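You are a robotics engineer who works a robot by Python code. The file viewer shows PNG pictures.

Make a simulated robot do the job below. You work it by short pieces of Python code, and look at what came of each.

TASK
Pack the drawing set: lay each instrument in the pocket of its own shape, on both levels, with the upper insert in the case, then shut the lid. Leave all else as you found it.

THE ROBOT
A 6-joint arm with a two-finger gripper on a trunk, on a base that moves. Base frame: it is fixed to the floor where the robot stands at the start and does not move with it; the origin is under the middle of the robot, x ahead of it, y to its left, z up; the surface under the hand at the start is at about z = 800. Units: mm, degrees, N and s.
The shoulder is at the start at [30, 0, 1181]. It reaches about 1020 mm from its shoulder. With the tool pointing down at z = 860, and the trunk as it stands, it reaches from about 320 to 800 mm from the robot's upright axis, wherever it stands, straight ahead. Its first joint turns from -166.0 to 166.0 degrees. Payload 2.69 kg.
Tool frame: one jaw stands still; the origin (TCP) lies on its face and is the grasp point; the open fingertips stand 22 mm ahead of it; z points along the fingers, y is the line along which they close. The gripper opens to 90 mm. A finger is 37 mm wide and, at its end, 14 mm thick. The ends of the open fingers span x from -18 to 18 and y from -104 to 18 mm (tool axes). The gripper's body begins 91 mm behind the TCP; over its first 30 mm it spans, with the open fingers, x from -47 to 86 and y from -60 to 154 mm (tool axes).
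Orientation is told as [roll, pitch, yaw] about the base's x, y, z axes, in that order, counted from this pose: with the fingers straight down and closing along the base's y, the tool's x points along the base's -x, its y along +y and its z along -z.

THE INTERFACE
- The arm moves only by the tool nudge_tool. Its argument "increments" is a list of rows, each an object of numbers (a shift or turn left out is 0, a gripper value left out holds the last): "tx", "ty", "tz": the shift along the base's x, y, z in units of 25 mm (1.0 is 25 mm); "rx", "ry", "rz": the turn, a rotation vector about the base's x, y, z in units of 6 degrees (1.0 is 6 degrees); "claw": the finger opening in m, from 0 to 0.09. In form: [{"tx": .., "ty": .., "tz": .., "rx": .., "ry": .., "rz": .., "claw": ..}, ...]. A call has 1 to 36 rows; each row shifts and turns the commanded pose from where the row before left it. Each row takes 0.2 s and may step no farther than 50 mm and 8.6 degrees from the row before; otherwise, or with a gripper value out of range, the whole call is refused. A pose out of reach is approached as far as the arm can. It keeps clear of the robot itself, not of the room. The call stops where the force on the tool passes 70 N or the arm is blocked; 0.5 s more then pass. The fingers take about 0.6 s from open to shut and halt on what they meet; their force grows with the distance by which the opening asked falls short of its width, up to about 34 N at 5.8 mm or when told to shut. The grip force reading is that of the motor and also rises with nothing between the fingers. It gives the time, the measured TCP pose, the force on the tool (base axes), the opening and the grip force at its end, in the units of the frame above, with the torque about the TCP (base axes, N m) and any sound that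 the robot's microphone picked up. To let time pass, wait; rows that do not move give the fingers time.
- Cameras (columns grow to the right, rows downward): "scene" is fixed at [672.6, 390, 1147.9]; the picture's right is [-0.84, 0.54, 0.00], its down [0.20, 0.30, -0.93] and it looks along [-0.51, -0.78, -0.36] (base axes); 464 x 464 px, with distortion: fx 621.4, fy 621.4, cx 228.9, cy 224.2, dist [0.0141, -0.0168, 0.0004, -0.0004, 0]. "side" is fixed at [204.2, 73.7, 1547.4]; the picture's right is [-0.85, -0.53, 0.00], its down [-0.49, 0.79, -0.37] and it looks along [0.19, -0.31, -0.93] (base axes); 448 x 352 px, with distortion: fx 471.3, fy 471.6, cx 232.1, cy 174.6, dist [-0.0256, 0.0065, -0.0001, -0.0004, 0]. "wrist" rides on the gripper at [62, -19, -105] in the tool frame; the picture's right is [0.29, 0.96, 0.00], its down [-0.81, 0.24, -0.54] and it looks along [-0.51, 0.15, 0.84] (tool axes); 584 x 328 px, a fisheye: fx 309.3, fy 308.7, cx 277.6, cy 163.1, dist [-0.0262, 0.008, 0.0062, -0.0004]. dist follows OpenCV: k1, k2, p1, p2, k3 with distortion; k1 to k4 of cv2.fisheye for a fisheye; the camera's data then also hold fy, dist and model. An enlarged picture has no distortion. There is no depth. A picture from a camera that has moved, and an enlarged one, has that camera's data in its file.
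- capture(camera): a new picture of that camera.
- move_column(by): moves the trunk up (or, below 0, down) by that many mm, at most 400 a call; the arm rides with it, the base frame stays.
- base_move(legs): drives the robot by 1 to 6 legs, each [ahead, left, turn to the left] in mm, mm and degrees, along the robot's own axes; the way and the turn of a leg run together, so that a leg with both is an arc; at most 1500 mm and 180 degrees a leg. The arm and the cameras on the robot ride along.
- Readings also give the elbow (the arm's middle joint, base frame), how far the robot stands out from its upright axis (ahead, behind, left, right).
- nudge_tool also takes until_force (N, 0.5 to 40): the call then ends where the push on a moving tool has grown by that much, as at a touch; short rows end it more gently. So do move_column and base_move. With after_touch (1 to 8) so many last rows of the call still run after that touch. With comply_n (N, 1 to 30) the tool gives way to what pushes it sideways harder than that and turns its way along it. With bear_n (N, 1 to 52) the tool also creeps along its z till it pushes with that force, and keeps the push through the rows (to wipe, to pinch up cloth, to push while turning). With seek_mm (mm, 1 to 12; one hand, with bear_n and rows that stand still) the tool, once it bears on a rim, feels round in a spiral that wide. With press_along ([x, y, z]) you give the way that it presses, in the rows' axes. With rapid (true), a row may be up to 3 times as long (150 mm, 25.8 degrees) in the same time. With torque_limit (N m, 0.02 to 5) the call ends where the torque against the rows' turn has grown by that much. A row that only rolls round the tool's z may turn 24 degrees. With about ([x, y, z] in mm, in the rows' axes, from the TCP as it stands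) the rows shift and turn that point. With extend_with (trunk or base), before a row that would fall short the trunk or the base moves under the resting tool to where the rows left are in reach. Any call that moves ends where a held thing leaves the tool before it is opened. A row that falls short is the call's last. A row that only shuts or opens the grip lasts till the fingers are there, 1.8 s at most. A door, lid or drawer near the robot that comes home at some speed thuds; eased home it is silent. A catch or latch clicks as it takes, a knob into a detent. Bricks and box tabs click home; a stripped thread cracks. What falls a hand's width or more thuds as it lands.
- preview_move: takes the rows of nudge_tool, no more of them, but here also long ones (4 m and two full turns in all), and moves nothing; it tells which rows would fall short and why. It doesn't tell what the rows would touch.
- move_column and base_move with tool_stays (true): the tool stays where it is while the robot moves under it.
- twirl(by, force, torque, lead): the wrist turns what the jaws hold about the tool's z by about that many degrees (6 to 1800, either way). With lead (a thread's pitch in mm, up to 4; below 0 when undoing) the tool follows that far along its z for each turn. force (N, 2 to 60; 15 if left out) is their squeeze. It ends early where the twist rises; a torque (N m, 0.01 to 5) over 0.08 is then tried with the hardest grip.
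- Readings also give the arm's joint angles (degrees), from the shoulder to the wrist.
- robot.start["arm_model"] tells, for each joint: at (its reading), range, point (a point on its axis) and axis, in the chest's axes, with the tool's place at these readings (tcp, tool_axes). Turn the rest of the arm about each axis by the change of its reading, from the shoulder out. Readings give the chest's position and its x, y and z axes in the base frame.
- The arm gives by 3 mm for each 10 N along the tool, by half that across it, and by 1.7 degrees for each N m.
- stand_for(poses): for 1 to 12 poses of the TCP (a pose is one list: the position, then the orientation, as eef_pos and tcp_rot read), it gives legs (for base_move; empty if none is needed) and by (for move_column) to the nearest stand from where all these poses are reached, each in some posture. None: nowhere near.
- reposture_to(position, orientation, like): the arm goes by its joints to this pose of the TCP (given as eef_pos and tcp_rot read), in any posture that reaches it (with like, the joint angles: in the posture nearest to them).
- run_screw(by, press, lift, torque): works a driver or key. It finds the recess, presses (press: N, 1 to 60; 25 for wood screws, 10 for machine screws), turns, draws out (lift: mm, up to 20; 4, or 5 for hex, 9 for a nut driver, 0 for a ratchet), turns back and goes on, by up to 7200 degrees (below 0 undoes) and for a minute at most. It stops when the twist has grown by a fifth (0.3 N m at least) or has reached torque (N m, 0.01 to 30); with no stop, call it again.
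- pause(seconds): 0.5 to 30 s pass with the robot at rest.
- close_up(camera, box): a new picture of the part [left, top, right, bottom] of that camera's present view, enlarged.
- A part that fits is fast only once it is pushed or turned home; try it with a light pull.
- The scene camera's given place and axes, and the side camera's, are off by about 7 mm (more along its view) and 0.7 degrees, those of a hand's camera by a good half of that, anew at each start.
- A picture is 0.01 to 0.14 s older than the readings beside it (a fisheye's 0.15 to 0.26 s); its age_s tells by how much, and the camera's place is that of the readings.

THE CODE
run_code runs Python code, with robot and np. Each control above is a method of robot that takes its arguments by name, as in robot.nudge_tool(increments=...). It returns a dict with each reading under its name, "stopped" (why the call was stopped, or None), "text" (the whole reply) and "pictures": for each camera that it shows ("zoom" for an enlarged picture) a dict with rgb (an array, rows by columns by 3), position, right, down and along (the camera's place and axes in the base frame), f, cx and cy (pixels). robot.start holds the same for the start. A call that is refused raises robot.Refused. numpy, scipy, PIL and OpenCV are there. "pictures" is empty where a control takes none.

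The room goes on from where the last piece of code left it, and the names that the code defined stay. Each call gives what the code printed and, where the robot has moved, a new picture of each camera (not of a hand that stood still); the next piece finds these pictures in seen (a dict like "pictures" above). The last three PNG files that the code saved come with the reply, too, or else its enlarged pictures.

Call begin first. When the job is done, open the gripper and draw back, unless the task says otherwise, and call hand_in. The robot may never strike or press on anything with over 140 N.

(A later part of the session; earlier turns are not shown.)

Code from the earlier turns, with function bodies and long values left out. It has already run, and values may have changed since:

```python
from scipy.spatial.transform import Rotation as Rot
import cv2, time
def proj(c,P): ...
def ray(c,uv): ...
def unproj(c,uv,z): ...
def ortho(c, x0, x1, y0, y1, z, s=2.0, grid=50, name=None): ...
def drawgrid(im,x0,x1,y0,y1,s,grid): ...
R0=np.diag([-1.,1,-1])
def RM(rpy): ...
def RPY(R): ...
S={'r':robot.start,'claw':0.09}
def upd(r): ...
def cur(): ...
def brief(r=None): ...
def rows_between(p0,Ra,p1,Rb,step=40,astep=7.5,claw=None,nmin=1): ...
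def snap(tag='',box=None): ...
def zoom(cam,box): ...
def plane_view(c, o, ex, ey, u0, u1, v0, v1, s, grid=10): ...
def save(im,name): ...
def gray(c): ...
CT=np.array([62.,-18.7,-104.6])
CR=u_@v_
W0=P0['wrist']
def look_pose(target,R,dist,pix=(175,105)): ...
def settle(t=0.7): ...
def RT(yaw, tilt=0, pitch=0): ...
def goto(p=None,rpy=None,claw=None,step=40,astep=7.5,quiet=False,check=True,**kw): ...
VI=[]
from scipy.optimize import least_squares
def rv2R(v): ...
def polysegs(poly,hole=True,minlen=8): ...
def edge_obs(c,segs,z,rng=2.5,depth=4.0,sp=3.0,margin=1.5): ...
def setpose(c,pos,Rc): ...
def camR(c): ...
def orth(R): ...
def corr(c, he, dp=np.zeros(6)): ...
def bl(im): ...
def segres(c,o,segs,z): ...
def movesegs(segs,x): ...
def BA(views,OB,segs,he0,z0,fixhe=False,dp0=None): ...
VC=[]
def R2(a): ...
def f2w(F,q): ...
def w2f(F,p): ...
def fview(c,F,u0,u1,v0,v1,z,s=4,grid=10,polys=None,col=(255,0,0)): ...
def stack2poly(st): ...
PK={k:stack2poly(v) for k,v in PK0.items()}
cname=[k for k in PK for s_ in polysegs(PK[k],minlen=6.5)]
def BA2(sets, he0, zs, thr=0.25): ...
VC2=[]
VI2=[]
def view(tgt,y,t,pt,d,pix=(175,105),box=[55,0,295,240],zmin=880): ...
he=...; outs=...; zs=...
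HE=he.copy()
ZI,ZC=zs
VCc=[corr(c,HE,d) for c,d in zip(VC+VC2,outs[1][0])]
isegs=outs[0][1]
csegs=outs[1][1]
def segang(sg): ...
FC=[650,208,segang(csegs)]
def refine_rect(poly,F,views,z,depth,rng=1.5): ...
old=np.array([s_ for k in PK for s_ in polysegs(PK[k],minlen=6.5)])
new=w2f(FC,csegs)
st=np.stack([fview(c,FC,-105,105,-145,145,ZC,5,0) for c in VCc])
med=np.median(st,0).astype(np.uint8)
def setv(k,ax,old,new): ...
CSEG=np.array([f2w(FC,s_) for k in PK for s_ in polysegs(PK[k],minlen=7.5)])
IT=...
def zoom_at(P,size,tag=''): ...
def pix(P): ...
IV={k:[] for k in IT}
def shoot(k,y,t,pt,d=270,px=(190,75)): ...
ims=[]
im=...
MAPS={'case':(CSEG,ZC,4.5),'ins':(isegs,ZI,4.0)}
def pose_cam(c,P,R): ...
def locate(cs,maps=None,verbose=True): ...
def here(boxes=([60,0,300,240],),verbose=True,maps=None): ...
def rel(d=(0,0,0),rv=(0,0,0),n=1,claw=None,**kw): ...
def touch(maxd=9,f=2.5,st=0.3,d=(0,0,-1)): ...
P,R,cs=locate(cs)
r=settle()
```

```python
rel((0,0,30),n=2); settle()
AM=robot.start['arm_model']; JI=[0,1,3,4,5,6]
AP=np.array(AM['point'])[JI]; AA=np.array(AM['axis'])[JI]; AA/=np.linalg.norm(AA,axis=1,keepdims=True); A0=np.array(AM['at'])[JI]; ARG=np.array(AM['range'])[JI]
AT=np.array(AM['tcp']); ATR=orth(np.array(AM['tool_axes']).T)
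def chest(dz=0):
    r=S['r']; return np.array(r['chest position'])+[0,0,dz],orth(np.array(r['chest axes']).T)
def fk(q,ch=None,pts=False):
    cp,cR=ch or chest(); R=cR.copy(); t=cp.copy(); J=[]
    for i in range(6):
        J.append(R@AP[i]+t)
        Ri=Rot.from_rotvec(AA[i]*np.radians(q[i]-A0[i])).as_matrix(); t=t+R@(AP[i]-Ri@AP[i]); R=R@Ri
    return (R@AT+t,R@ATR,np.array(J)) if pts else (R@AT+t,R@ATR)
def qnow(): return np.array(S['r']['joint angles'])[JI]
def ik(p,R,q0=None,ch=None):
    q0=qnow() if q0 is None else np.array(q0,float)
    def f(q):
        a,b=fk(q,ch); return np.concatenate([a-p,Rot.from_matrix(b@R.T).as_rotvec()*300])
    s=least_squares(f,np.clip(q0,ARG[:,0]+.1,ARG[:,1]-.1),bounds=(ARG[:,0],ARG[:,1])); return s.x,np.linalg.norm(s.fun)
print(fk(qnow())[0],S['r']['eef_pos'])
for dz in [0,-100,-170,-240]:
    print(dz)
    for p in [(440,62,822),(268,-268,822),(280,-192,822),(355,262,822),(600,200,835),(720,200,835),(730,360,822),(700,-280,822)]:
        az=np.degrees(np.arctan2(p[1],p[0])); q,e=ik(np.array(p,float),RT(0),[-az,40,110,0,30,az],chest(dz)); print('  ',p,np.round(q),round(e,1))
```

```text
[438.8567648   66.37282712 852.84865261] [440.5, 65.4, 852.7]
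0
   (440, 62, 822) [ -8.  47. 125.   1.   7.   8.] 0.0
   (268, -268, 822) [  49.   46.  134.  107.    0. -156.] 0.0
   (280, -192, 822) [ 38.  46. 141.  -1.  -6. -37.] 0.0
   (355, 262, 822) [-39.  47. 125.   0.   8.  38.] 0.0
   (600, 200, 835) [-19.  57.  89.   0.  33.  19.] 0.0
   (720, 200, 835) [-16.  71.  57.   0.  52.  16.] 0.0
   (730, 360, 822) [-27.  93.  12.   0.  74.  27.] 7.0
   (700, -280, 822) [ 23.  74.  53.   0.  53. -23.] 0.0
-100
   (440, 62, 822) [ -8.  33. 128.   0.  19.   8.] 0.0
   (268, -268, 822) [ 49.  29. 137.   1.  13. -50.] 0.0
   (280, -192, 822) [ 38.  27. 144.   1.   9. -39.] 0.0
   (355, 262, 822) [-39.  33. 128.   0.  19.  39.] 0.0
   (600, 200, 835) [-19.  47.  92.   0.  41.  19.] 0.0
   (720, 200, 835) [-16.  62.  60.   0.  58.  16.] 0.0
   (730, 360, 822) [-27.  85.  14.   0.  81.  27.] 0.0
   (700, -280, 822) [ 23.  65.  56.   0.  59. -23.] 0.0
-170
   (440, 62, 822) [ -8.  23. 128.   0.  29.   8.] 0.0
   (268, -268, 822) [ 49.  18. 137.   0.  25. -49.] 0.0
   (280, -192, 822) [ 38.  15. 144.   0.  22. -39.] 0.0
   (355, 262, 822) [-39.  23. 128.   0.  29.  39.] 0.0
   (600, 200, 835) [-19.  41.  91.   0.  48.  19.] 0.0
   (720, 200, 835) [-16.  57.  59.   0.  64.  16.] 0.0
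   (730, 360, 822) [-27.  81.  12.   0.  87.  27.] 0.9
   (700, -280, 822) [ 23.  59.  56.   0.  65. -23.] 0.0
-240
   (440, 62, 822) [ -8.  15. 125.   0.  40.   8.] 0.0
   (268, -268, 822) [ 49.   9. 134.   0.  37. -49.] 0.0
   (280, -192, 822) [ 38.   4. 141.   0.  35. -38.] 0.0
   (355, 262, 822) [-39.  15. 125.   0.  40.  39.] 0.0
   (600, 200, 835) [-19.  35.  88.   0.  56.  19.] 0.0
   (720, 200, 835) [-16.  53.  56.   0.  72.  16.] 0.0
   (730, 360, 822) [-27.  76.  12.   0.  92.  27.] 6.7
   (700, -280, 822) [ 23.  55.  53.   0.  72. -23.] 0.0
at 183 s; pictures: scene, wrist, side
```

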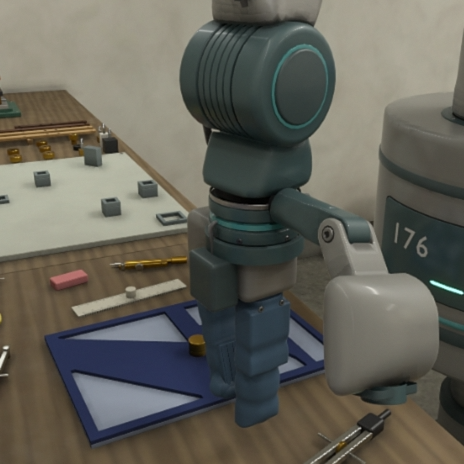

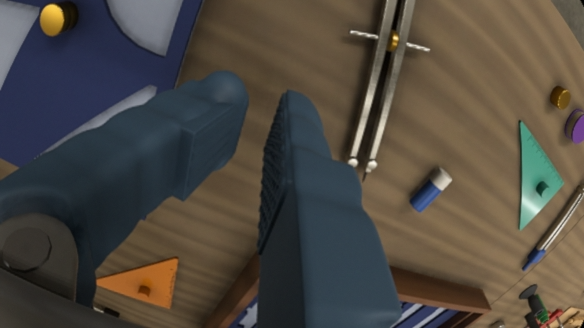

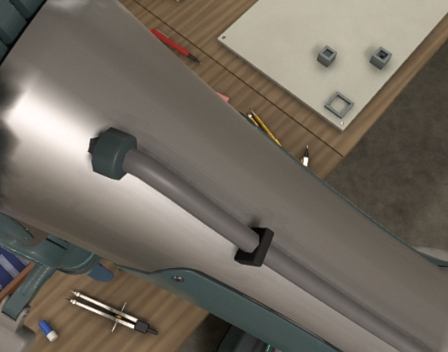

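```python
def go(p=None,R=None,claw=None,step=40,astep=7.5,quiet=True,t=0.6,**kw):
    r=goto(p,R,claw,step,astep,quiet=True,**kw); st=r['stopped']; settle(t); S['stop']=st
    if not quiet: brief()
    return st
go([440,65,1030],RT(0))
r=upd(robot.move_column(by=-130)); brief(); print(r['chest position']); settle(); brief()
def capz(g):  # guess of the round tip's centre in the tool's y,z
    y=-g-7; return y,-86+np.sqrt(96.5**2-(y+50)**2)
def lowest(R,g):
    y,z=capz(g)
    a=max(-(R@[x,yy,22])[2] for x in(-18,18) for yy in(0,10))
    b=max(-(R@[x,y,z])[2] for x in(-15,15))+7
    return a,b
PR=[]
def probe(y,t,pt,g,xy=(440,68)):
    R=RT(y,t,pt); a,b=lowest(R,g); z=800.3+max(a,b)
    go([*xy,z+25],R,claw=g/1000); go([*xy,z+6],R,step=10)
    r=touch(10.5); st=r['stopped']; r=settle(); c=corr(snap(),HE)
    print((y,t,pt,g),'gap',r['finger_gap'],'guess',round(a,1),round(b,1),'meas',round(c['P'][2]-800.3,1),'F',r['ft_force'],'T',r['torque'],'rot',np.round(RPY(c['R'])-RPY(R),1),bool(st))
    PR.append((c['R'],r['finger_gap'],c['P'][2]-800.3))
    return R
for t in [20,32,45]:
    probe(0,t,0,12); 
    if t==32: zz=zoom('scene',[190,370,290,464])
    rel((0,0,20)); settle()
```

```text
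t 187.7 pos [438.3, 63.5, 899.8] rot [-0.2, -0.3, 0.0] F [0.2, -0.2, -0.3] T [-0.01, -0.01, 0.0] gap 12.6 gf 0.0 stop None
[2.0, 0.4, 1052.6]
t 188.4 pos [438.1, 63.4, 899.5] rot [-0.2, -0.3, 0.0] F [1.0, -1.1, 1.0] T [0.0, 0.01, -0.01] gap 12.6 gf 0.0 stop None
(0, 20, 0, 12) gap 12.6 guess 20.7 18.6 meas 20.8 F [-0.2, -2.0, 1.4] T [-0.03, 0.02, -0.01] rot [0.2 0.  0. ] True
(0, 32, 0, 12) gap 12.6 guess 18.7 21.6 meas 24.4 F [0.2, 0.1, 0.8] T [-0.01, 0.03, -0.03] rot [-0.   0.   0.1] True
(0, 45, 0, 12) gap 11.9 guess 15.6 24.2 meas 29.2 F [-1.1, 0.8, 1.8] T [-0.06, -0.02, -0.01] rot [ 0.   0.  -0.4] True
at 215 s; pictures: scene, wrist, side, 339_zoom.png
```

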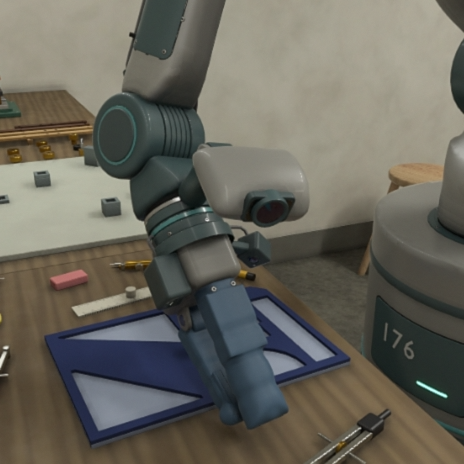

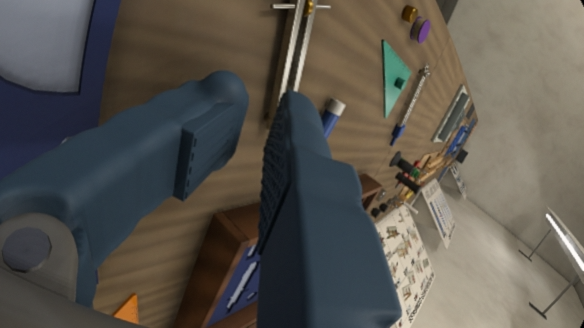

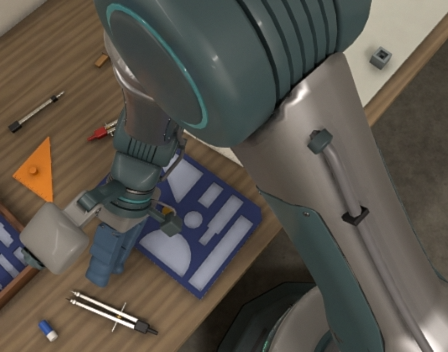

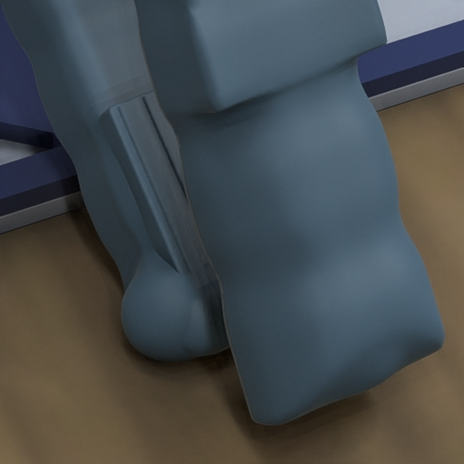

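```python
PIV=np.array([-50.,-86.])
def fang(g): y,z=capz(g); return np.arctan2(y+50,z+86)
def fpt(pt,g,g0=12):
    a=fang(g)-fang(g0); d=np.array(pt)-PIV
    return PIV+[d[0]*np.cos(a)+d[1]*np.sin(a),-d[0]*np.sin(a)+d[1]*np.cos(a)]
def lowest(R,g):
    y,z=capz(g); hy,hz=fpt((-33.4,7.9),g)
    a=max(-(R@[x,yy,22])[2] for x in(-18,18) for yy in(0,10))
    b=max(max(-(R@[x,y,z])[2] for x in(-15,15))+7,max(-(R@[x,hy,hz])[2] for x in(-15,15)))
    return a,b
def probe(y,t,pt,g,xy=(440,68)):
    R=RT(y,t,pt); a,b=lowest(R,g); z=800.3+max(a,b)
    go([*xy,z+25],R,claw=g/1000); go([*xy,z+5],R,step=10)
    r=touch(10.5); st=r['stopped']; r=settle(); c=corr(snap(),HE)
    a,b=lowest(c['R'],r['finger_gap'])
    print((y,t,pt,g),'gap',r['finger_gap'],'theta',round(np.degrees(fang(g))+t),'guess',round(a,1),round(b,1),'meas',round(c['P'][2]-800.3,1),'F',r['ft_force'],'T',r['torque'],bool(st))
    PR.append((c['R'],r['finger_gap'],c['P'][2]-800.3))
    rel((0,0,20)); settle(.5)
for a in [(0,36,0,4),(0,28,0,12),(0,21,0,20),(0,30,0,20),(0,16,0,28)]: probe(*a,xy=(440,75))
go([400,60,900],RT(45,10)); go([380,55,900],RT(90,15))
for a in [(90,14,0,45),(90,14,0,65),(90,14,0,90)]: probe(*a,xy=(380,55))
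```

```text
(0, 36, 0, 4) gap 3.0 theta 60 guess 17.9 18.7 meas 17.9 F [0.3, -0.6, 0.4] T [-0.01, 0.02, -0.02] True
(0, 28, 0, 12) gap 11.4 theta 47 guess 19.4 22.4 meas 23.1 F [-0.1, 0.4, 2.2] T [-0.01, -0.03, -0.03] True
(0, 21, 0, 20) gap 20.0 theta 35 guess 20.6 23.8 meas 24.8 F [0.2, -0.5, 1.3] T [-0.03, -0.02, 0.01] True
(0, 30, 0, 20) gap 20.0 theta 44 guess 19.2 28.3 meas 28.3 F [0.1, -0.9, -0.3] T [-0.01, 0.02, 0.0] True
(0, 16, 0, 28) gap 27.9 theta 25 guess 21.2 25.6 meas 25.9 F [-0.5, -0.9, 1.4] T [-0.05, 0.0, -0.03] True
(90, 14, 0, 45) gap 45.1 theta 13 guess 21.4 29.4 meas 30.2 F [-0.2, 0.1, 1.3] T [-0.01, -0.01, -0.03] True
(90, 14, 0, 65) gap 64.8 theta 1 guess 21.4 32.2 meas 32.6 F [0.2, -0.3, 1.0] T [0.03, -0.04, 0.01] True
(90, 14, 0, 90) gap 89.8 theta -15 guess 21.4 29.1 meas 27.5 F [-1.1, 0.5, 0.1] T [0.01, -0.06, 0.01] True
at 297 s; pictures: scene, wrist, side
```

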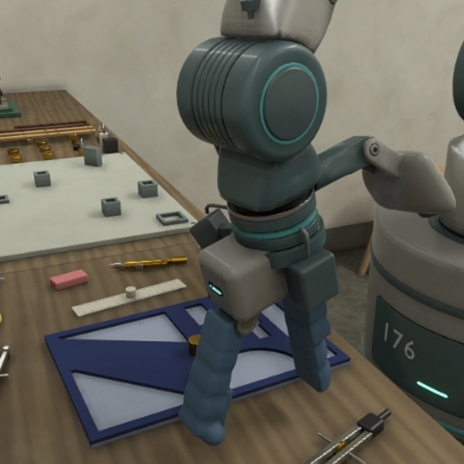

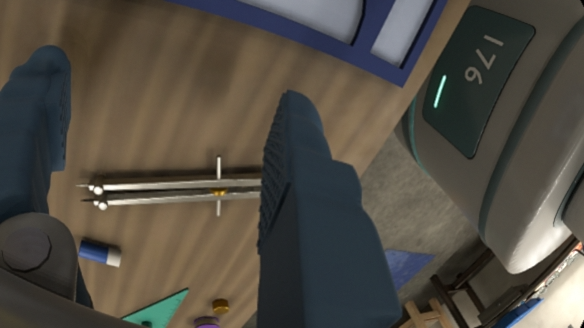

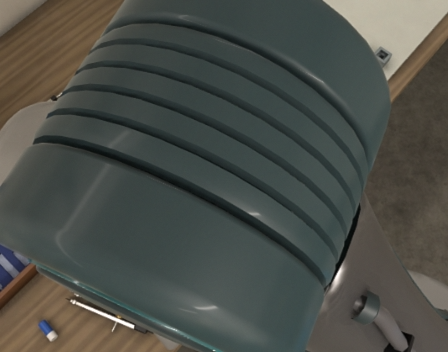

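```python
go([400,55,930],RT(60,10))
go([450,0,960],RT(0,0))
OBL={}
def obl(k,y,t,pt,d=260,px=(190,90)):
    x_,y_,sz=IT[k]; R=RT(y,t,pt); p=look_pose([x_,y_,804],R,d,px); assert p[2]>865,p
    go(p,R); c=corr(zoom_at([x_,y_,804],sz,k),HE); IV[k].append(c); return c
def visible(P):
    u,v=pix(P); return (85<u<250 and 10<v<260) or (400<u<560 and 10<v<300) or (20<u<560 and 15<v<70)
def sweep(p,R):
    go(p,R); out=[]
    for k,(x_,y_,sz) in IT.items():
        if visible([x_,y_,804]):
            c=corr(zoom_at([x_,y_,804],sz*0.9,k),HE); d=c['position']-[x_,y_,804]
            IV[k].append(c); out.append((k,round(np.degrees(np.arcsin(d[2]/np.linalg.norm(d)))),round(np.linalg.norm(d))))
    print(out)
sweep([470,-60,890],RT(-90,0,25))
sweep([400,-110,890],RT(-60,0,25))
sweep([520,-100,890],RT(0,0,25))
sweep([470,60,890],RT(90,0,25))
sweep([470,200,900],RT(90,0,25))
sweep([480,0,890],RT(90,0,25))
```

```text
[('otri', 40, 251), ('bar', 28, 343), ('eraser', 26, 365), ('ruler', 32, 299), ('drop', 26, 368)]
[('otri', 28, 341), ('bar', 22, 422), ('eraser', 29, 328), ('ruler', 39, 252), ('drop', 32, 295), ('nib', 33, 293)]
Traceback (most recent call last):
  File "code25", line 19, in <module>
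    sweep([520,-100,890],RT(0,0,25))
    ~~~~~^^^^^^^^^^^^^^^^^^^^^^^^^^^
  File "code25", line 11, in sweep
    go(p,R); out=[]
    ~~^^^^^
  File "code23", line 3, in go
    r=goto(p,R,claw,step,astep,quiet=True,**kw); st=r['stopped']; settle(t); S['stop']=st
  File "code11", line 9, in goto
    raise RuntimeError('NOT MOVED: '+t)
RuntimeError: NOT MOVED: would fall short: row 8, 9 (row 8: the arm can't take that pose from this posture; short by 11.0 mm and 5.0 degrees; another posture of the arm reaches the last pose; with extend_with the robot looks for a place from which the rows are in reach)
at 308 s; pictures: scene, wrist, side, 469_zoom.png, 470_zoom.png, 471_zoom.png
```

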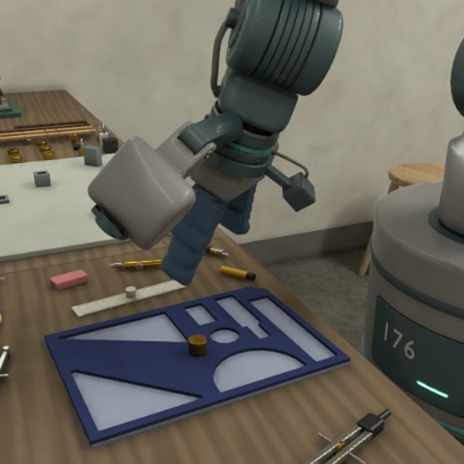

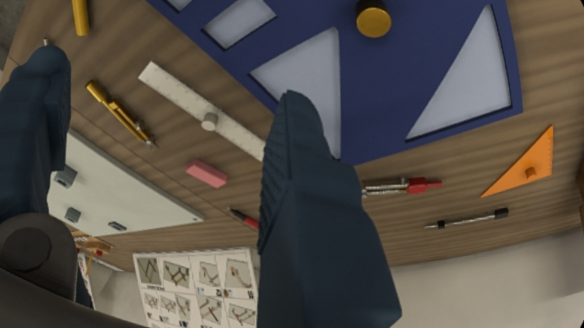

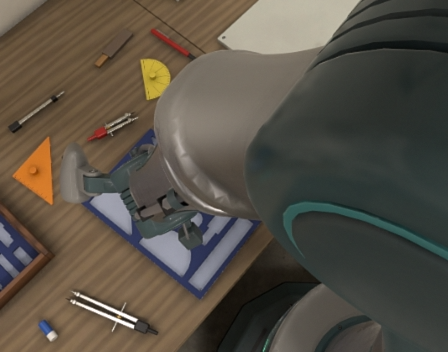

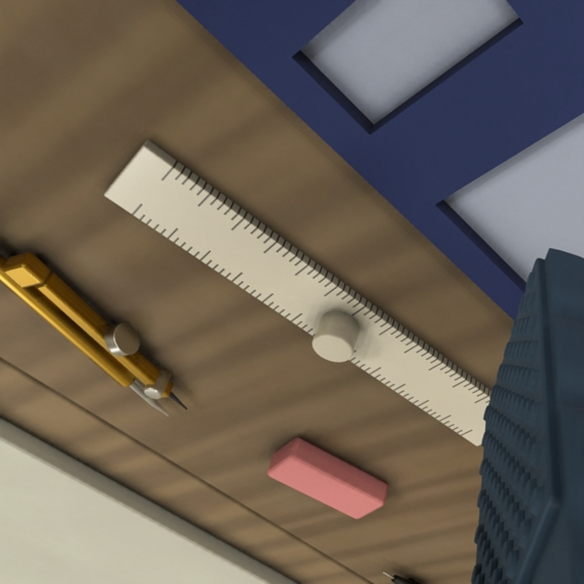

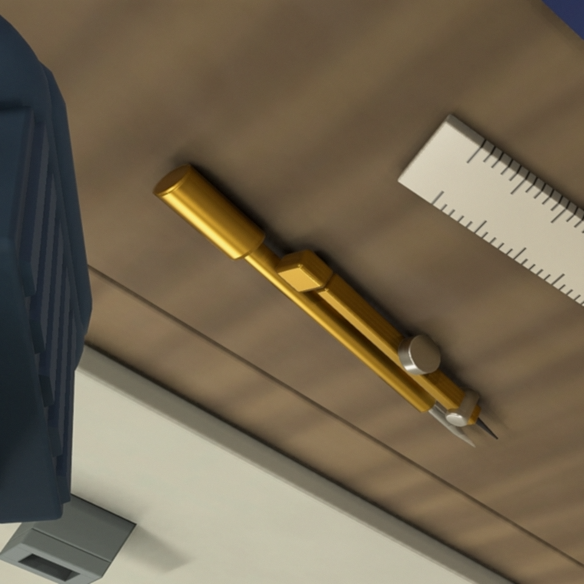

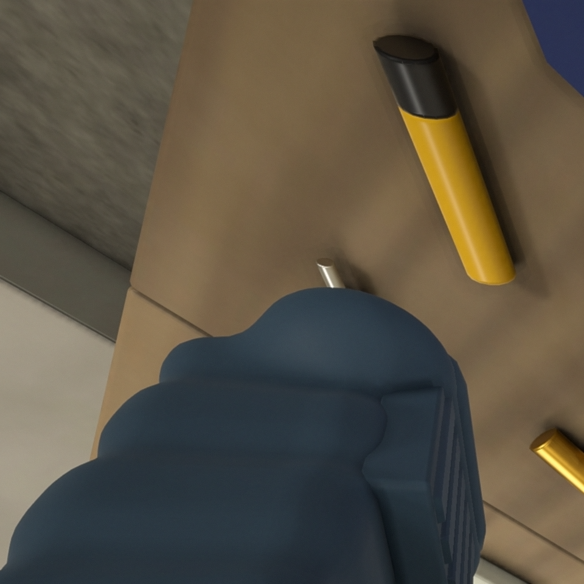

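```python
go([450,-100,920],RT(-40,0,0))
sweep([480,-140,885],RT(0,0,5))
sweep([500,-240,885],RT(0,0,5))
go([470,0,920],RT(60,0,0))
sweep([400,-10,890],RT(90,0,25))
sweep([470,190,900],RT(90,0,25))
sweep([520,230,900],RT(120,0,20))
def upright(c,P,w=130,h=50,s=5):
    # undistorted upright view of the surroundings of P from that camera
    a=np.asarray(P,float)-c['position']; a/=np.linalg.norm(a); ex=np.cross(a,[0,0,1.]); ex/=np.linalg.norm(ex); ey=np.cross(a,ex)
    return plane_view(c,np.asarray(P,float),ex,ey,-w/2,w/2,-h/2,h/2,s,grid=0)
for k in IT: print(k,[(i,round(np.degrees(np.arcsin((c['position'][2]-804)/np.linalg.norm(c['position']-[*IT[k][:2],804]))))) for i,c in enumerate(IV[k])])
```

```text
[('sand', 31, 355), ('bow', 46, 255), ('prot', 42, 277)]
[('green', 15, 707), ('otri', 30, 369), ('sand', 35, 315), ('prot', 50, 240), ('red', 45, 259)]
[('box', 28, 339), ('gtri', 22, 429), ('dividers', 18, 520)]
[('box', 59, 196), ('dividers', 30, 341)]
[('compass', 43, 260), ('box', 57, 213), ('dividers', 35, 311)]
compass [(0, 76), (1, 43)]
box [(0, 76), (1, 28), (2, 59), (3, 57)]
gtri [(0, 75), (1, 22)]
purple [(0, 76)]
brass [(0, 76)]
dividers [(0, 76), (1, 18), (2, 30), (3, 35)]
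green [(0, 15)]
otri [(0, 76), (1, 40), (2, 28), (3, 30)]
bar [(0, 76), (1, 28), (2, 22)]
sand [(0, 76), (1, 31), (2, 35)]
bow [(0, 76), (1, 46)]
prot [(0, 76), (1, 42), (2, 50)]
red [(0, 76), (1, 45)]
eraser [(0, 76), (1, 26), (2, 29)]
ruler [(0, 76), (1, 32), (2, 39)]
drop [(0, 76), (1, 26), (2, 32)]
tube [(0, 76)]
nib [(0, 75), (1, 33)]
at 324 s; pictures: scene, wrist, side, 508_zoom.png, 509_zoom.png, 510_zoom.png
```

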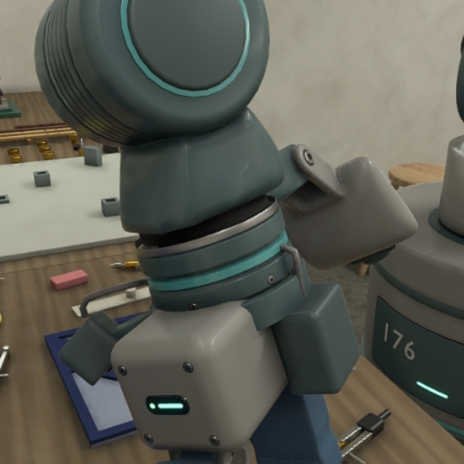

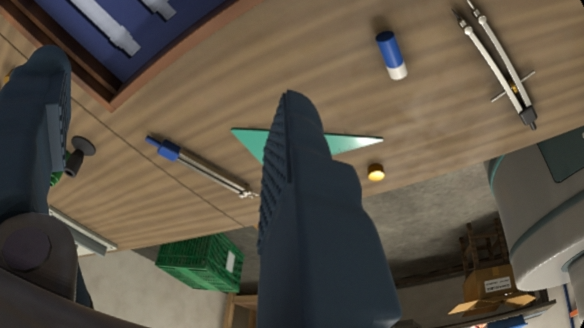

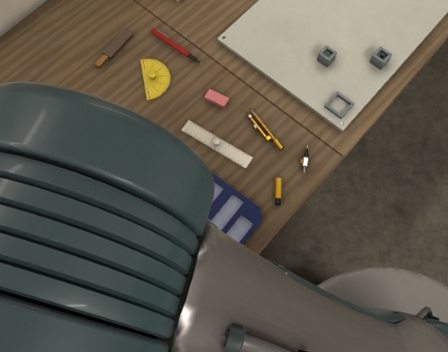

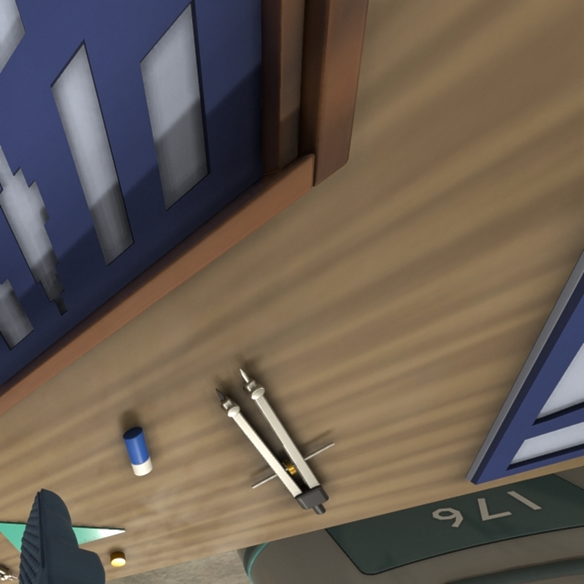

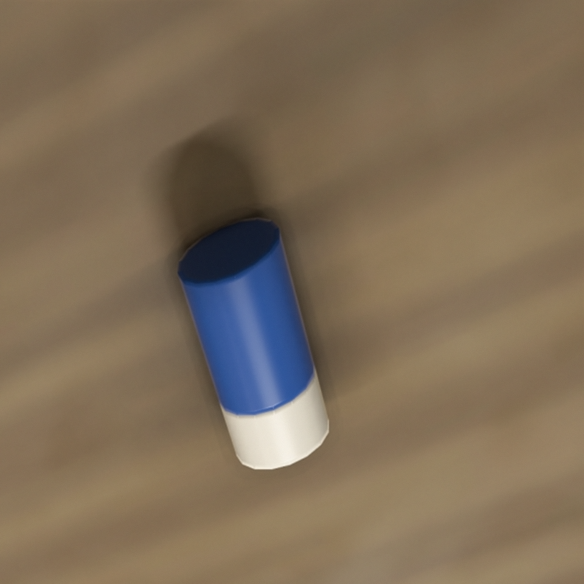

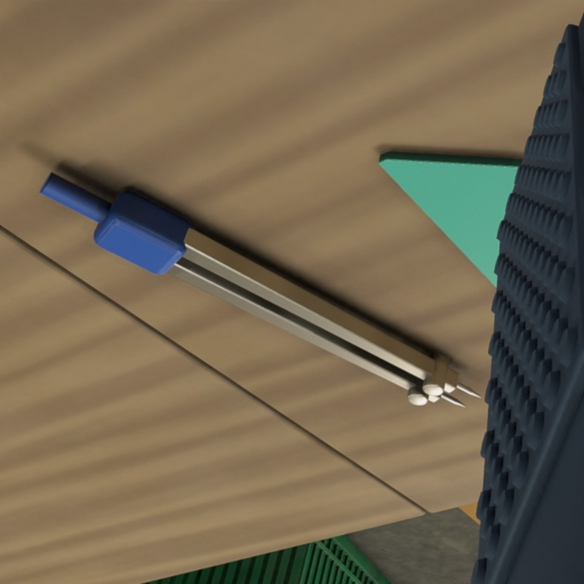

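```python
def sideview(c,a,b,off,s=6,z0=796,z1=822,ext=6):
    a=np.array(a,float); b=np.array(b,float); e=(b-a)/np.linalg.norm(b-a); n=np.array([-e[1],e[0]])
    if n@(c['position'][:2]-a)<0: n=-n
    L=np.linalg.norm(b-a)
    im=plane_view(c,np.array([*(a+n*off),800.3]),np.array([*e,0]),np.array([0,0,-1.]),-ext,L+ext,800.3-z1,800.3-z0,s,grid=5)
    out=np.zeros((im.shape[0],1050,3),np.uint8); out[:,:min(1050,im.shape[1])]=im[:,:1050]; return out
ims=[sideview(IV['dividers'][2],(535,400.5),(400,388),8),
 sideview(IV['bow'][1],(613,-97),(570,-185),8),
 sideview(IV['drop'][2],(313,-264),(405,-304),4),
 sideview(IV['bar'][1],(745,-41),(713,-155),7),
 sideview(IV['sand'][1],(696,-229),(693,-325),11),
 sideview(IV['eraser'][2],(444,-290),(488,-288),10),
 sideview(IV['ruler'][2],(350,-212),(484,-214),0),
 sideview(IV['otri'][2],(654,30),(654,-60),0)]
save(np.vstack(ims),'m1.png')
```

```text
at 324 s; pictures: m1.png
```

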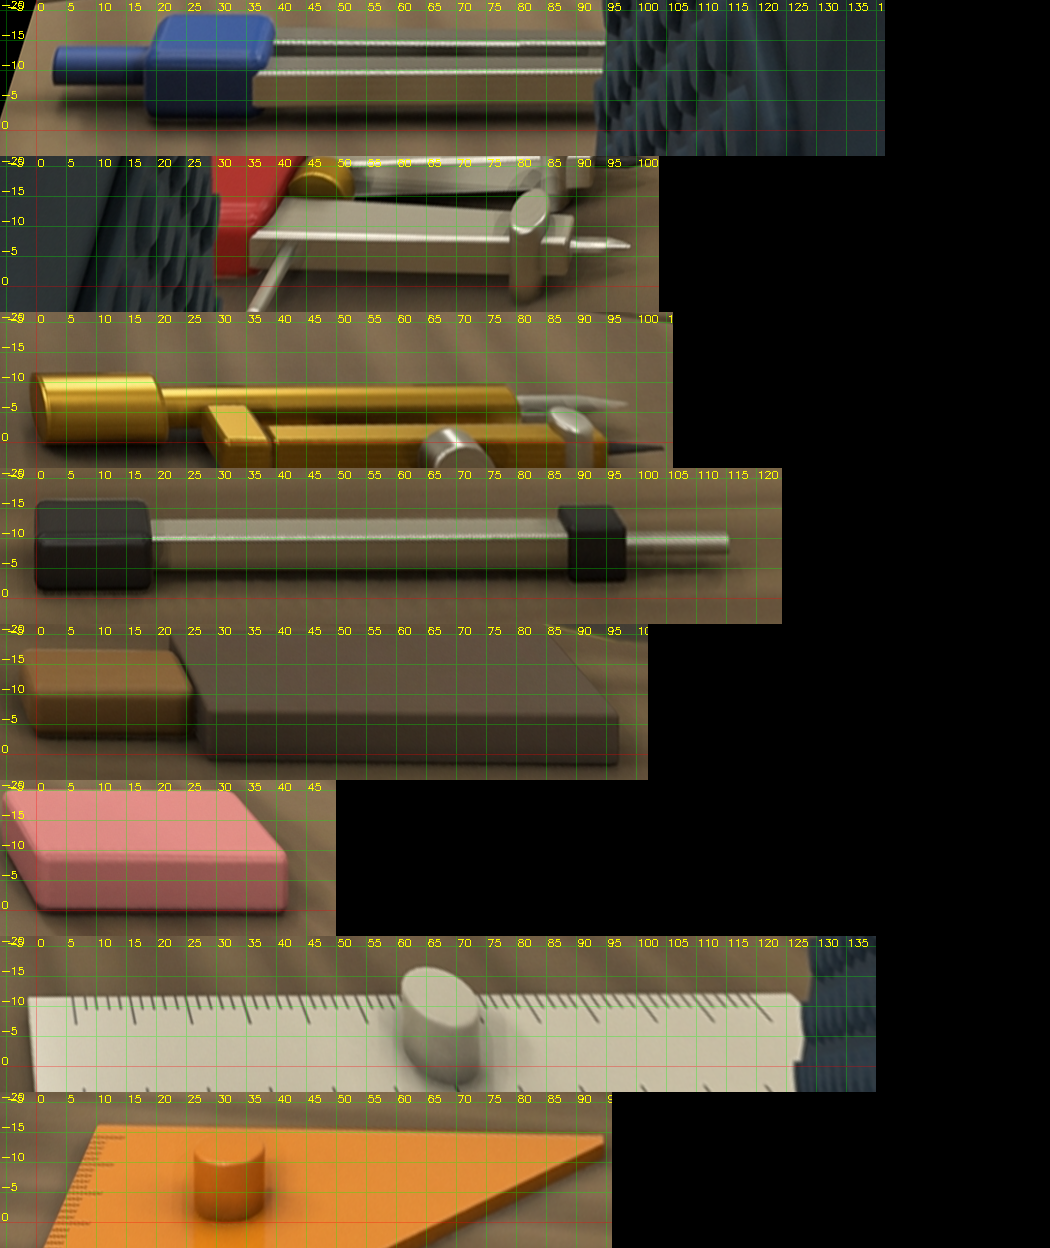

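```python
go([480,150,940],RT(60,0,0))
def ikall(p,R,ch=None):
    az=-np.degrees(np.arctan2(p[1],p[0])); sols=[]
    for q4,q5 in [(0,35),(80,35),(-80,35),(0,-25),(140,-35),(-140,-35)]:
        for q6 in [-120,0,120]:
            q,e=ik(np.array(p,float),R,[az,35,105,q4,q5,q6],ch)
            if e<0.5 and not any(np.abs(q-s).max()<2 for s in sols): sols.append(q)
    return sols
IP={'compass':((398,116),-170.2),'dividers':((468,394),5.3),'green':((730,359),-6.5),'red':((595,-344),-6),'bar':((730,-95),-105.7),'nib':((268,-262),112),'bow':((595,-135),64),'tube':((281,-191),-61),'drop':((355,-280),156.5),'box':((465,186),-12.5)}
for k,(xy,a) in IP.items():
    pc=f2w(FC,PK[k].mean(0))
    for nm,o in [('A',0),('B',180)]:
        s1=ikall([*xy,820],RT(a+o,26)); s2=ikall([*pc,832],RT(FC[2]+o,26))
        print(k,nm,'pick',[np.round(q[2:]).astype(int).tolist() for q in s1],'place',[np.round(q[2:]).astype(int).tolist() for q in s2])
```

```text
compass A pick [[128, -42, 37, -120], [128, 138, -37, 60]] place [[84, 38, 39, -1]]
compass B pick [[133, 54, 32, -59], [133, -126, -32, 121]] place [[43, -19, 85, -133], [43, 161, -85, 47]]
dividers A pick [[106, 52, 30, -18], [106, -128, -30, 162]] place [[87, 39, 39, -6]]
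dividers B pick [[78, -20, 67, -125], [78, 160, -67, 55]] place [[55, -20, 79, -134], [55, 160, -79, 46]]
green A pick [[53, 30, 52, 10], [53, -150, -52, -170]] place [[93, 42, 37, -10], [93, -138, -37, 170]]
green B pick [] place [[65, -21, 74, -132], [65, 159, -74, 48]]
red A pick [[61, 23, 73, -43], [61, -157, -73, 137]] place [[91, 41, 40, -11], [91, -139, -40, 169]]
red B pick [[86, -39, 42, -168], [86, 141, -42, 12]] place [[64, -22, 73, -134], [64, 158, -73, 46]]
bar A pick [[91, -15, 15, 113]] place [[94, 41, 39, -14], [94, -139, -39, 166]]
bar B pick [] place [[70, -22, 70, -134], [70, 158, -70, 46]]
nib A pick [[130, -35, 39, -114], [130, 145, -39, 66]] place [[104, 46, 36, -22], [104, -134, -36, 158]]
nib B pick [[141, 71, 28, -66], [141, -109, -28, 114]] place [[84, -24, 63, -131], [84, 156, -63, 49]]
bow A pick [[71, 5, 77, -82]] place [[89, 39, 43, -15], [89, -141, -43, 165]]
bow B pick [[116, 99, -6, 4]] place [[67, -24, 70, -138], [67, 156, -70, 42]]
tube A pick [] place [[106, 46, 36, -25], [106, -134, -36, 155]]
tube B pick [[135, -35, 37, -110], [135, 145, -37, 70]] place [[87, -25, 61, -131], [87, 155, -61, 49]]
drop A pick [[129, -58, 31, -129], [129, 122, -31, 50]] place [[92, 39, 44, -20], [92, -141, -44, 160]]
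drop B pick [[118, 33, 44, -58], [118, -147, -44, 122]] place [[75, -25, 65, -139], [75, 155, -65, 41]]
box A pick [[127, 71, 25, -43], [127, -109, -25, 137]] place [[108, 47, 36, -28], [108, -133, -36, 152]]
box B pick [[105, -23, 54, -119], [105, 157, -54, 61]] place [[92, -26, 58, -132], [92, 154, -58, 48]]
at 327 s; pictures: scene, wrist, side
```

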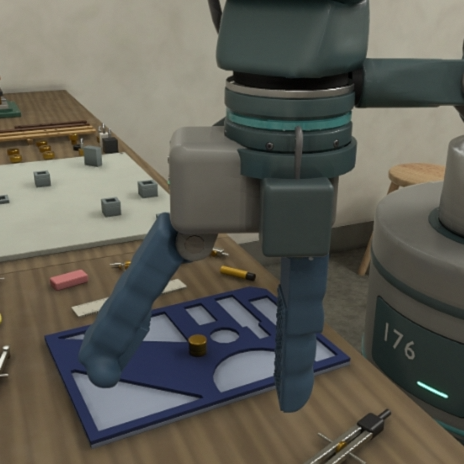

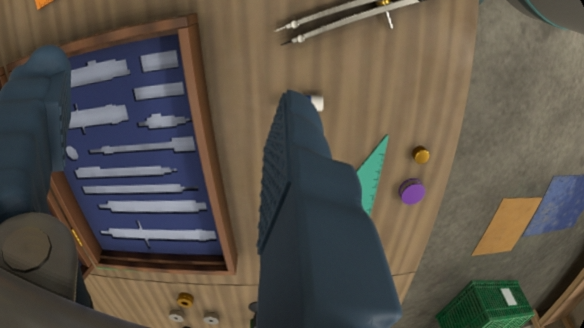

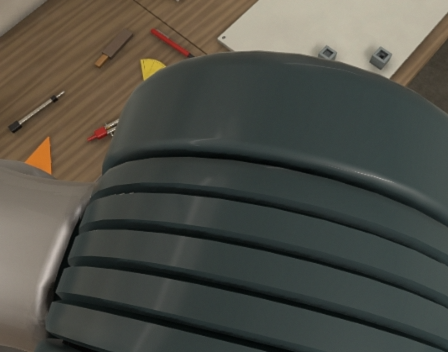

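```python
from scipy.optimize import brentq
ZT=800.3
def fdepth(al,g):
    c,s=np.cos(np.radians(al)),np.sin(np.radians(al)); y,z=capz(g); hy,hz=fpt((-33.4,7.9),g)
    return 22*c, max(z*c-y*s+7.4,hz*c-hy*s)
def grasp2d(sec,al,clr=0.3):
    # sec: ('c',r,hc) or ('b',w,z0,z1); gives gap, TCP height, object centre's horizontal offset from the TCP, normal angle at the round tip
    c,s=np.cos(np.radians(al)),np.sin(np.radians(al))
    def ev(g):
        H=max(fdepth(al,g))+clr; y,z=capz(g); ch=y*c+z*s; cz=H-(z*c-y*s)
        if sec[0]=='c':
            h0=(-sec[1]-(sec[2]-H)*s)/c; dx,dz=h0-ch,cz-sec[2]; d=np.hypot(dx,dz)*np.sign(dx)-sec[1]-7
        else:
            h0=(H-sec[3])*s/c-sec[1]/2; dx=h0-sec[1]/2-ch; dz=max(0,cz-sec[3]); d=np.hypot(dx,dz)*np.sign(dx)-7
        return d,H,h0,np.degrees(np.arctan2(dz,dx)),cz
    g=brentq(lambda g:ev(g)[0],-3,60); d,H,h0,be,cz=ev(g); a,b=fdepth(al,g)
    return dict(g=g,H=H,h0=h0,beta=be,cz=cz,cf=H-a,cm=H-b)
for sec in [('c',6.5,6.5),('c',5,5),('b',16,2.5,8.5),('b',16,0,11),('b',6,2.5,8.5),('b',10,0,10),('b',12,3,13),('b',22,0,8)]:
    print(sec)
    for al in ([18,21,24,27,30,33,36] if sec[1]<11 else [12,15,18,21,24]):
        try: print('   ',al,{k:round(float(v),1) for k,v in grasp2d(sec,al).items()})
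        except Exception as e: print('   ',al,'none')
def ypt(R):
    # inverse of RT, yaw unwrapped to the arm's range
    M=R0@R   # = Rz(-yaw) Ry(-pitch) Rx(-tilt)
    a=Rot.from_matrix(M).as_euler('ZYX',degrees=True); return np.array([-a[0],-a[2],-a[1]])
def cur_ypt():
    p,R=cur(); y=ypt(R); q=qnow(); est=-q[0]-q[5]-q[3]*np.cos(np.radians(q[4]))
    y[0]+=360*np.round((est-y[0])/360); return y
print(ypt(RT(50,20,-10)),cur_ypt())
def plan(p,Y,step=35,astep=7,start=None):
    p0,Ra=cur(); Y0=cur_ypt()
    if start is not None: p0,Ra=start; y=ypt(Ra); y[0]+=360*np.round((Y0[0]-y[0])/360); Y0=y
    p=np.array(p,float); Y=np.array(list(Y)+[0]*(3-len(Y)),float)
    n=max(1,int(np.ceil(np.linalg.norm(p-p0)/step)),int(np.ceil(np.linalg.norm(Y-Y0)/astep)))
    rows=[]; Rp=Ra; Q=[qnow()]
    for i in range(1,n+1):
        R=RT(*(Y0+(Y-Y0)*i/n)); rows+=rows_between(np.zeros(3),Rp,(p-p0)/n,R,50,8.6); Rp=R
        q,e=ik(p0+(p-p0)*i/n,R,Q[-1]); Q.append(q)
        if e>3: raise RuntimeError(f'NOT MOVED: model says out of reach at {i}/{n}, q={np.round(q)}')
    Q=np.array(Q); return rows,Q
def mv(p,Y,claw=None,step=35,astep=7,t=0.6,start=None,**kw):
    rows,Q=plan(p,Y,step,astep,start)
    if np.abs(np.diff(Q,axis=0)).max()>28: raise RuntimeError('NOT MOVED: wrist swings fast '+str(np.round(Q[:,3:5]).tolist()))
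    if claw is not None: rows[0]['claw']=float(claw)
    for i in range(0,len(rows),36):
        tx=robot.preview_move(increments=rows[i:i+36])['text']
        if 'would fall short' in tx: raise RuntimeError('NOT MOVED: '+tx)
        r=upd(robot.nudge_tool(increments=rows[i:i+36],**kw))
        if r['stopped']: brief(); break
    S['stop']=r['stopped']
    for l in r['text'].split('\n'):
        if 'sound' in l.lower() or 'heard' in l.lower(): print('>>',l)
    if t: settle(t)
    return r['stopped']
```

```text
('c', 6.5, 6.5)
    18 none
    21 none
    24 none
    27 {'g': 10.0, 'H': 21.2, 'h0': 0.2, 'beta': 12.1, 'cz': 9.3, 'cf': 1.6, 'cm': 0.3}
    30 {'g': 9.0, 'H': 21.8, 'h0': 1.3, 'beta': 15.2, 'cz': 10.0, 'cf': 2.7, 'cm': 0.3}
    33 {'g': 8.0, 'H': 22.1, 'h0': 2.4, 'beta': 18.2, 'cz': 10.7, 'cf': 3.7, 'cm': 0.3}
    36 {'g': 6.8, 'H': 22.3, 'h0': 3.4, 'beta': 21.1, 'cz': 11.4, 'cf': 4.5, 'cm': 0.3}
('c', 5, 5)
    18 none
    21 none
    24 none
    27 none
    30 none
    33 none
    36 none
('b', 16, 2.5, 8.5)
    12 {'g': 14.3, 'H': 21.8, 'h0': -5.2, 'beta': 24.5, 'cz': 11.4, 'cf': 0.3, 'cm': 4.0}
    15 {'g': 14.7, 'H': 21.6, 'h0': -4.5, 'beta': 11.3, 'cz': 9.9, 'cf': 0.3, 'cm': 2.5}
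    18 {'g': 14.9, 'H': 21.2, 'h0': -3.9, 'beta': 0.0, 'cz': 8.5, 'cf': 0.3, 'cm': 1.1}
    21 {'g': 14.8, 'H': 21.4, 'h0': -3.1, 'beta': 0.0, 'cz': 7.7, 'cf': 0.8, 'cm': 0.3}
    24 {'g': 14.1, 'H': 22.3, 'h0': -1.8, 'beta': 0.0, 'cz': 8.2, 'cf': 2.2, 'cm': 0.3}
('b', 16, 0, 11)
    12 {'g': 15.5, 'H': 21.8, 'h0': -5.7, 'beta': 0.0, 'cz': 10.8, 'cf': 0.3, 'cm': 3.4}
    15 {'g': 15.6, 'H': 21.6, 'h0': -5.2, 'beta': 0.0, 'cz': 9.4, 'cf': 0.3, 'cm': 2.0}
    18 {'g': 15.8, 'H': 21.2, 'h0': -4.7, 'beta': 0.0, 'cz': 7.9, 'cf': 0.3, 'cm': 0.5}
    21 {'g': 15.7, 'H': 21.9, 'h0': -3.8, 'beta': 0.0, 'cz': 7.7, 'cf': 1.4, 'cm': 0.3}
    24 {'g': 15.2, 'H': 22.9, 'h0': -2.7, 'beta': 0.0, 'cz': 8.0, 'cf': 2.8, 'cm': 0.3}
('b', 6, 2.5, 8.5)
    18 none
    21 none
    24 none
    27 none
    30 none
    33 none
    36 none
('b', 10, 0, 10)
    18 {'g': 7.4, 'H': 21.2, 'h0': -1.4, 'beta': 27.9, 'cz': 13.3, 'cf': 0.3, 'cm': 5.8}
    21 {'g': 8.0, 'H': 20.8, 'h0': -0.8, 'beta': 14.8, 'cz': 11.8, 'cf': 0.3, 'cm': 3.7}
    24 {'g': 8.3, 'H': 20.4, 'h0': -0.4, 'beta': 3.7, 'cz': 10.5, 'cf': 0.3, 'cm': 1.8}
    27 {'g': 8.4, 'H': 20.1, 'h0': 0.2, 'beta': 0.0, 'cz': 9.5, 'cf': 0.5, 'cm': 0.3}
    30 {'g': 7.6, 'H': 20.8, 'h0': 1.2, 'beta': 1.7, 'cz': 10.2, 'cf': 1.7, 'cm': 0.3}
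    33 {'g': 6.7, 'H': 21.2, 'h0': 2.3, 'beta': 7.0, 'cz': 10.9, 'cf': 2.8, 'cm': 0.3}
    36 {'g': 5.8, 'H': 21.4, 'h0': 3.3, 'beta': 12.2, 'cz': 11.5, 'cf': 3.6, 'cm': 0.3}
('b', 12, 3, 13)
    12 {'g': 11.6, 'H': 21.8, 'h0': -4.1, 'beta': 0.0, 'cz': 12.8, 'cf': 0.3, 'cm': 5.4}
    15 {'g': 11.7, 'H': 21.6, 'h0': -3.7, 'beta': 0.0, 'cz': 11.6, 'cf': 0.3, 'cm': 4.2}
    18 {'g': 11.9, 'H': 21.2, 'h0': -3.3, 'beta': 0.0, 'cz': 10.3, 'cf': 0.3, 'cm': 2.9}
    21 {'g': 12.2, 'H': 20.8, 'h0': -3.0, 'beta': 0.0, 'cz': 8.9, 'cf': 0.3, 'cm': 1.4}
    24 {'g': 12.2, 'H': 21.2, 'h0': -2.3, 'beta': 0.0, 'cz': 8.4, 'cf': 1.1, 'cm': 0.3}
('b', 22, 0, 8)
    12 {'g': 21.4, 'H': 21.8, 'h0': -8.1, 'beta': 0.5, 'cz': 8.1, 'cf': 0.3, 'cm': 0.7}
    15 {'g': 21.1, 'H': 22.7, 'h0': -7.1, 'beta': 0.0, 'cz': 7.7, 'cf': 1.4, 'cm': 0.3}
    18 {'g': 20.7, 'H': 23.7, 'h0': -5.9, 'beta': 0.0, 'cz': 7.7, 'cf': 2.8, 'cm': 0.3}
    21 {'g': 20.2, 'H': 24.7, 'h0': -4.6, 'beta': 0.0, 'cz': 7.7, 'cf': 4.1, 'cm': 0.3}
    24 {'g': 19.6, 'H': 25.5, 'h0': -3.2, 'beta': 0.0, 'cz': 7.7, 'cf': 5.4, 'cm': 0.3}
[ 50.  20. -10.] [60.1 -0.4 -0.1]
at 327 s; pictures: none, as the robot has not moved
```

```python
def grasp2d(sec,al,clr=0.3):
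    c,s=np.cos(np.radians(al)),np.sin(np.radians(al))
    def ev(g):
        H=max(fdepth(al,g))+clr; y,z=capz(g); ch=y*c+z*s; cz=H-(z*c-y*s)
        if sec[0]=='c':
            h0=(-sec[1]-(sec[2]-H)*s)/c; dx,dz=h0-ch,cz-sec[2]; d=np.hypot(dx,dz)-sec[1]-7
        else:
            h0=(H-sec[3])*s/c-sec[1]/2; dx=h0-sec[1]/2-ch; dz=max(0,cz-sec[3]); d=np.hypot(max(dx,0),dz)-7
        return d,H,h0,np.degrees(np.arctan2(dz,dx)),cz
    for g in np.arange(45,-1,-0.1):
        if ev(g)[0]<=0: break
    d,H,h0,be,cz=ev(g); a,b=fdepth(al,g)
    return dict(g=g,H=H,h0=h0,beta=be,cz=cz,cf=H-a,cm=H-b)
for sec in [('c',6.5,6.5),('c',5,5),('b',6,2.5,8.5)]:
    print(sec)
    for al in [21,24,27,30,33,36]: print('   ',al,{k:round(float(v),1) for k,v in grasp2d(sec,al).items()})
def rect(L,W,u=0,v=0): return np.array([[L/2,W/2],[-L/2,W/2],[-L/2,-W/2],[L/2,-W/2]])+[u,v]
Fb=[465.3,186.2,167.5]
ims=[fview(c,Fb,-25,25,-18,18,ZT+6.5,9,5,[rect(32,13)]) for c in IV['box'][:3]]
def hpose(F,h0,du=0): return f2w(F,[du,-h0])
G=grasp2d(('c',6.5,6.5),24)
xy=hpose(Fb,G['h0'])
mv([*xy,900],[167.5,24],claw=0.0135)
mv([*xy,ZT+G['H']+22],[167.5,24]); brief()
c=corr(zoom_at([*Fb[:2],807],80),HE)
Ft=[*c['P'][:2],ypt(c['R'])[0]]; print(c['P'],ypt(c['R']),xy)
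ims.append(fview(c,Fb,-25,25,-18,18,ZT+6.5,9,5,[rect(32,13)]))
save(np.hstack(ims),'m1.png')
```

```text
('c', 6.5, 6.5)
    21 {'g': 10.3, 'H': 20.8, 'h0': -1.5, 'beta': 15.8, 'cz': 10.2, 'cf': 0.3, 'cm': 2.4}
    24 {'g': 10.8, 'H': 20.4, 'h0': -0.9, 'beta': 9.0, 'cz': 8.6, 'cf': 0.3, 'cm': 0.3}
    27 {'g': 9.9, 'H': 21.2, 'h0': 0.2, 'beta': 12.2, 'cz': 9.3, 'cf': 1.6, 'cm': 0.3}
    30 {'g': 9.0, 'H': 21.8, 'h0': 1.3, 'beta': 15.2, 'cz': 10.0, 'cf': 2.7, 'cm': 0.3}
    33 {'g': 7.9, 'H': 22.1, 'h0': 2.4, 'beta': 18.3, 'cz': 10.7, 'cf': 3.7, 'cm': 0.3}
    36 {'g': 6.8, 'H': 22.3, 'h0': 3.4, 'beta': 21.2, 'cz': 11.4, 'cf': 4.5, 'cm': 0.3}
('c', 5, 5)
    21 {'g': -0.9, 'H': 20.8, 'h0': 0.7, 'beta': 64.8, 'cz': 18.7, 'cf': 0.3, 'cm': 9.5}
    24 {'g': -0.9, 'H': 20.4, 'h0': 1.4, 'beta': 61.7, 'cz': 18.0, 'cf': 0.3, 'cm': 8.2}
    27 {'g': -0.9, 'H': 19.9, 'h0': 2.0, 'beta': 58.6, 'cz': 17.2, 'cf': 0.3, 'cm': 6.8}
    30 {'g': -0.9, 'H': 19.4, 'h0': 2.5, 'beta': 55.4, 'cz': 16.4, 'cf': 0.3, 'cm': 5.5}
    33 {'g': -0.9, 'H': 18.8, 'h0': 3.0, 'beta': 52.2, 'cz': 15.5, 'cf': 0.3, 'cm': 4.1}
    36 {'g': 1.9, 'H': 18.2, 'h0': 3.4, 'beta': 35.0, 'cz': 11.9, 'cf': 0.4, 'cm': 0.3}
('b', 6, 2.5, 8.5)
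    21 {'g': -0.9, 'H': 20.8, 'h0': 1.7, 'beta': 66.4, 'cz': 18.7, 'cf': 0.3, 'cm': 9.5}
    24 {'g': -0.9, 'H': 20.4, 'h0': 2.3, 'beta': 62.7, 'cz': 18.0, 'cf': 0.3, 'cm': 8.2}
    27 {'g': -0.9, 'H': 19.9, 'h0': 2.8, 'beta': 58.7, 'cz': 17.2, 'cf': 0.3, 'cm': 6.8}
    30 {'g': -0.9, 'H': 19.4, 'h0': 3.3, 'beta': 54.6, 'cz': 16.4, 'cf': 0.3, 'cm': 5.5}
    33 {'g': -0.9, 'H': 18.8, 'h0': 3.7, 'beta': 50.2, 'cz': 15.5, 'cf': 0.3, 'cm': 4.1}
    36 {'g': -0.9, 'H': 18.1, 'h0': 4.0, 'beta': 45.6, 'cz': 14.6, 'cf': 0.3, 'cm': 2.7}
t 332.8 pos [464.4, 186.4, 842.7] rot [23.8, 0.0, 167.3] F [-0.5, 0.8, 0.5] T [0.03, -0.01, 0.0] gap 13.3 gf 0.1 stop None
[465.04714535 185.50601802 843.15876007] [ 1.67305647e+02  2.38280217e+01 -5.48803912e-03] [465.09928526 185.29463433]
at 333 s; pictures: scene, wrist, side, m1.png
```

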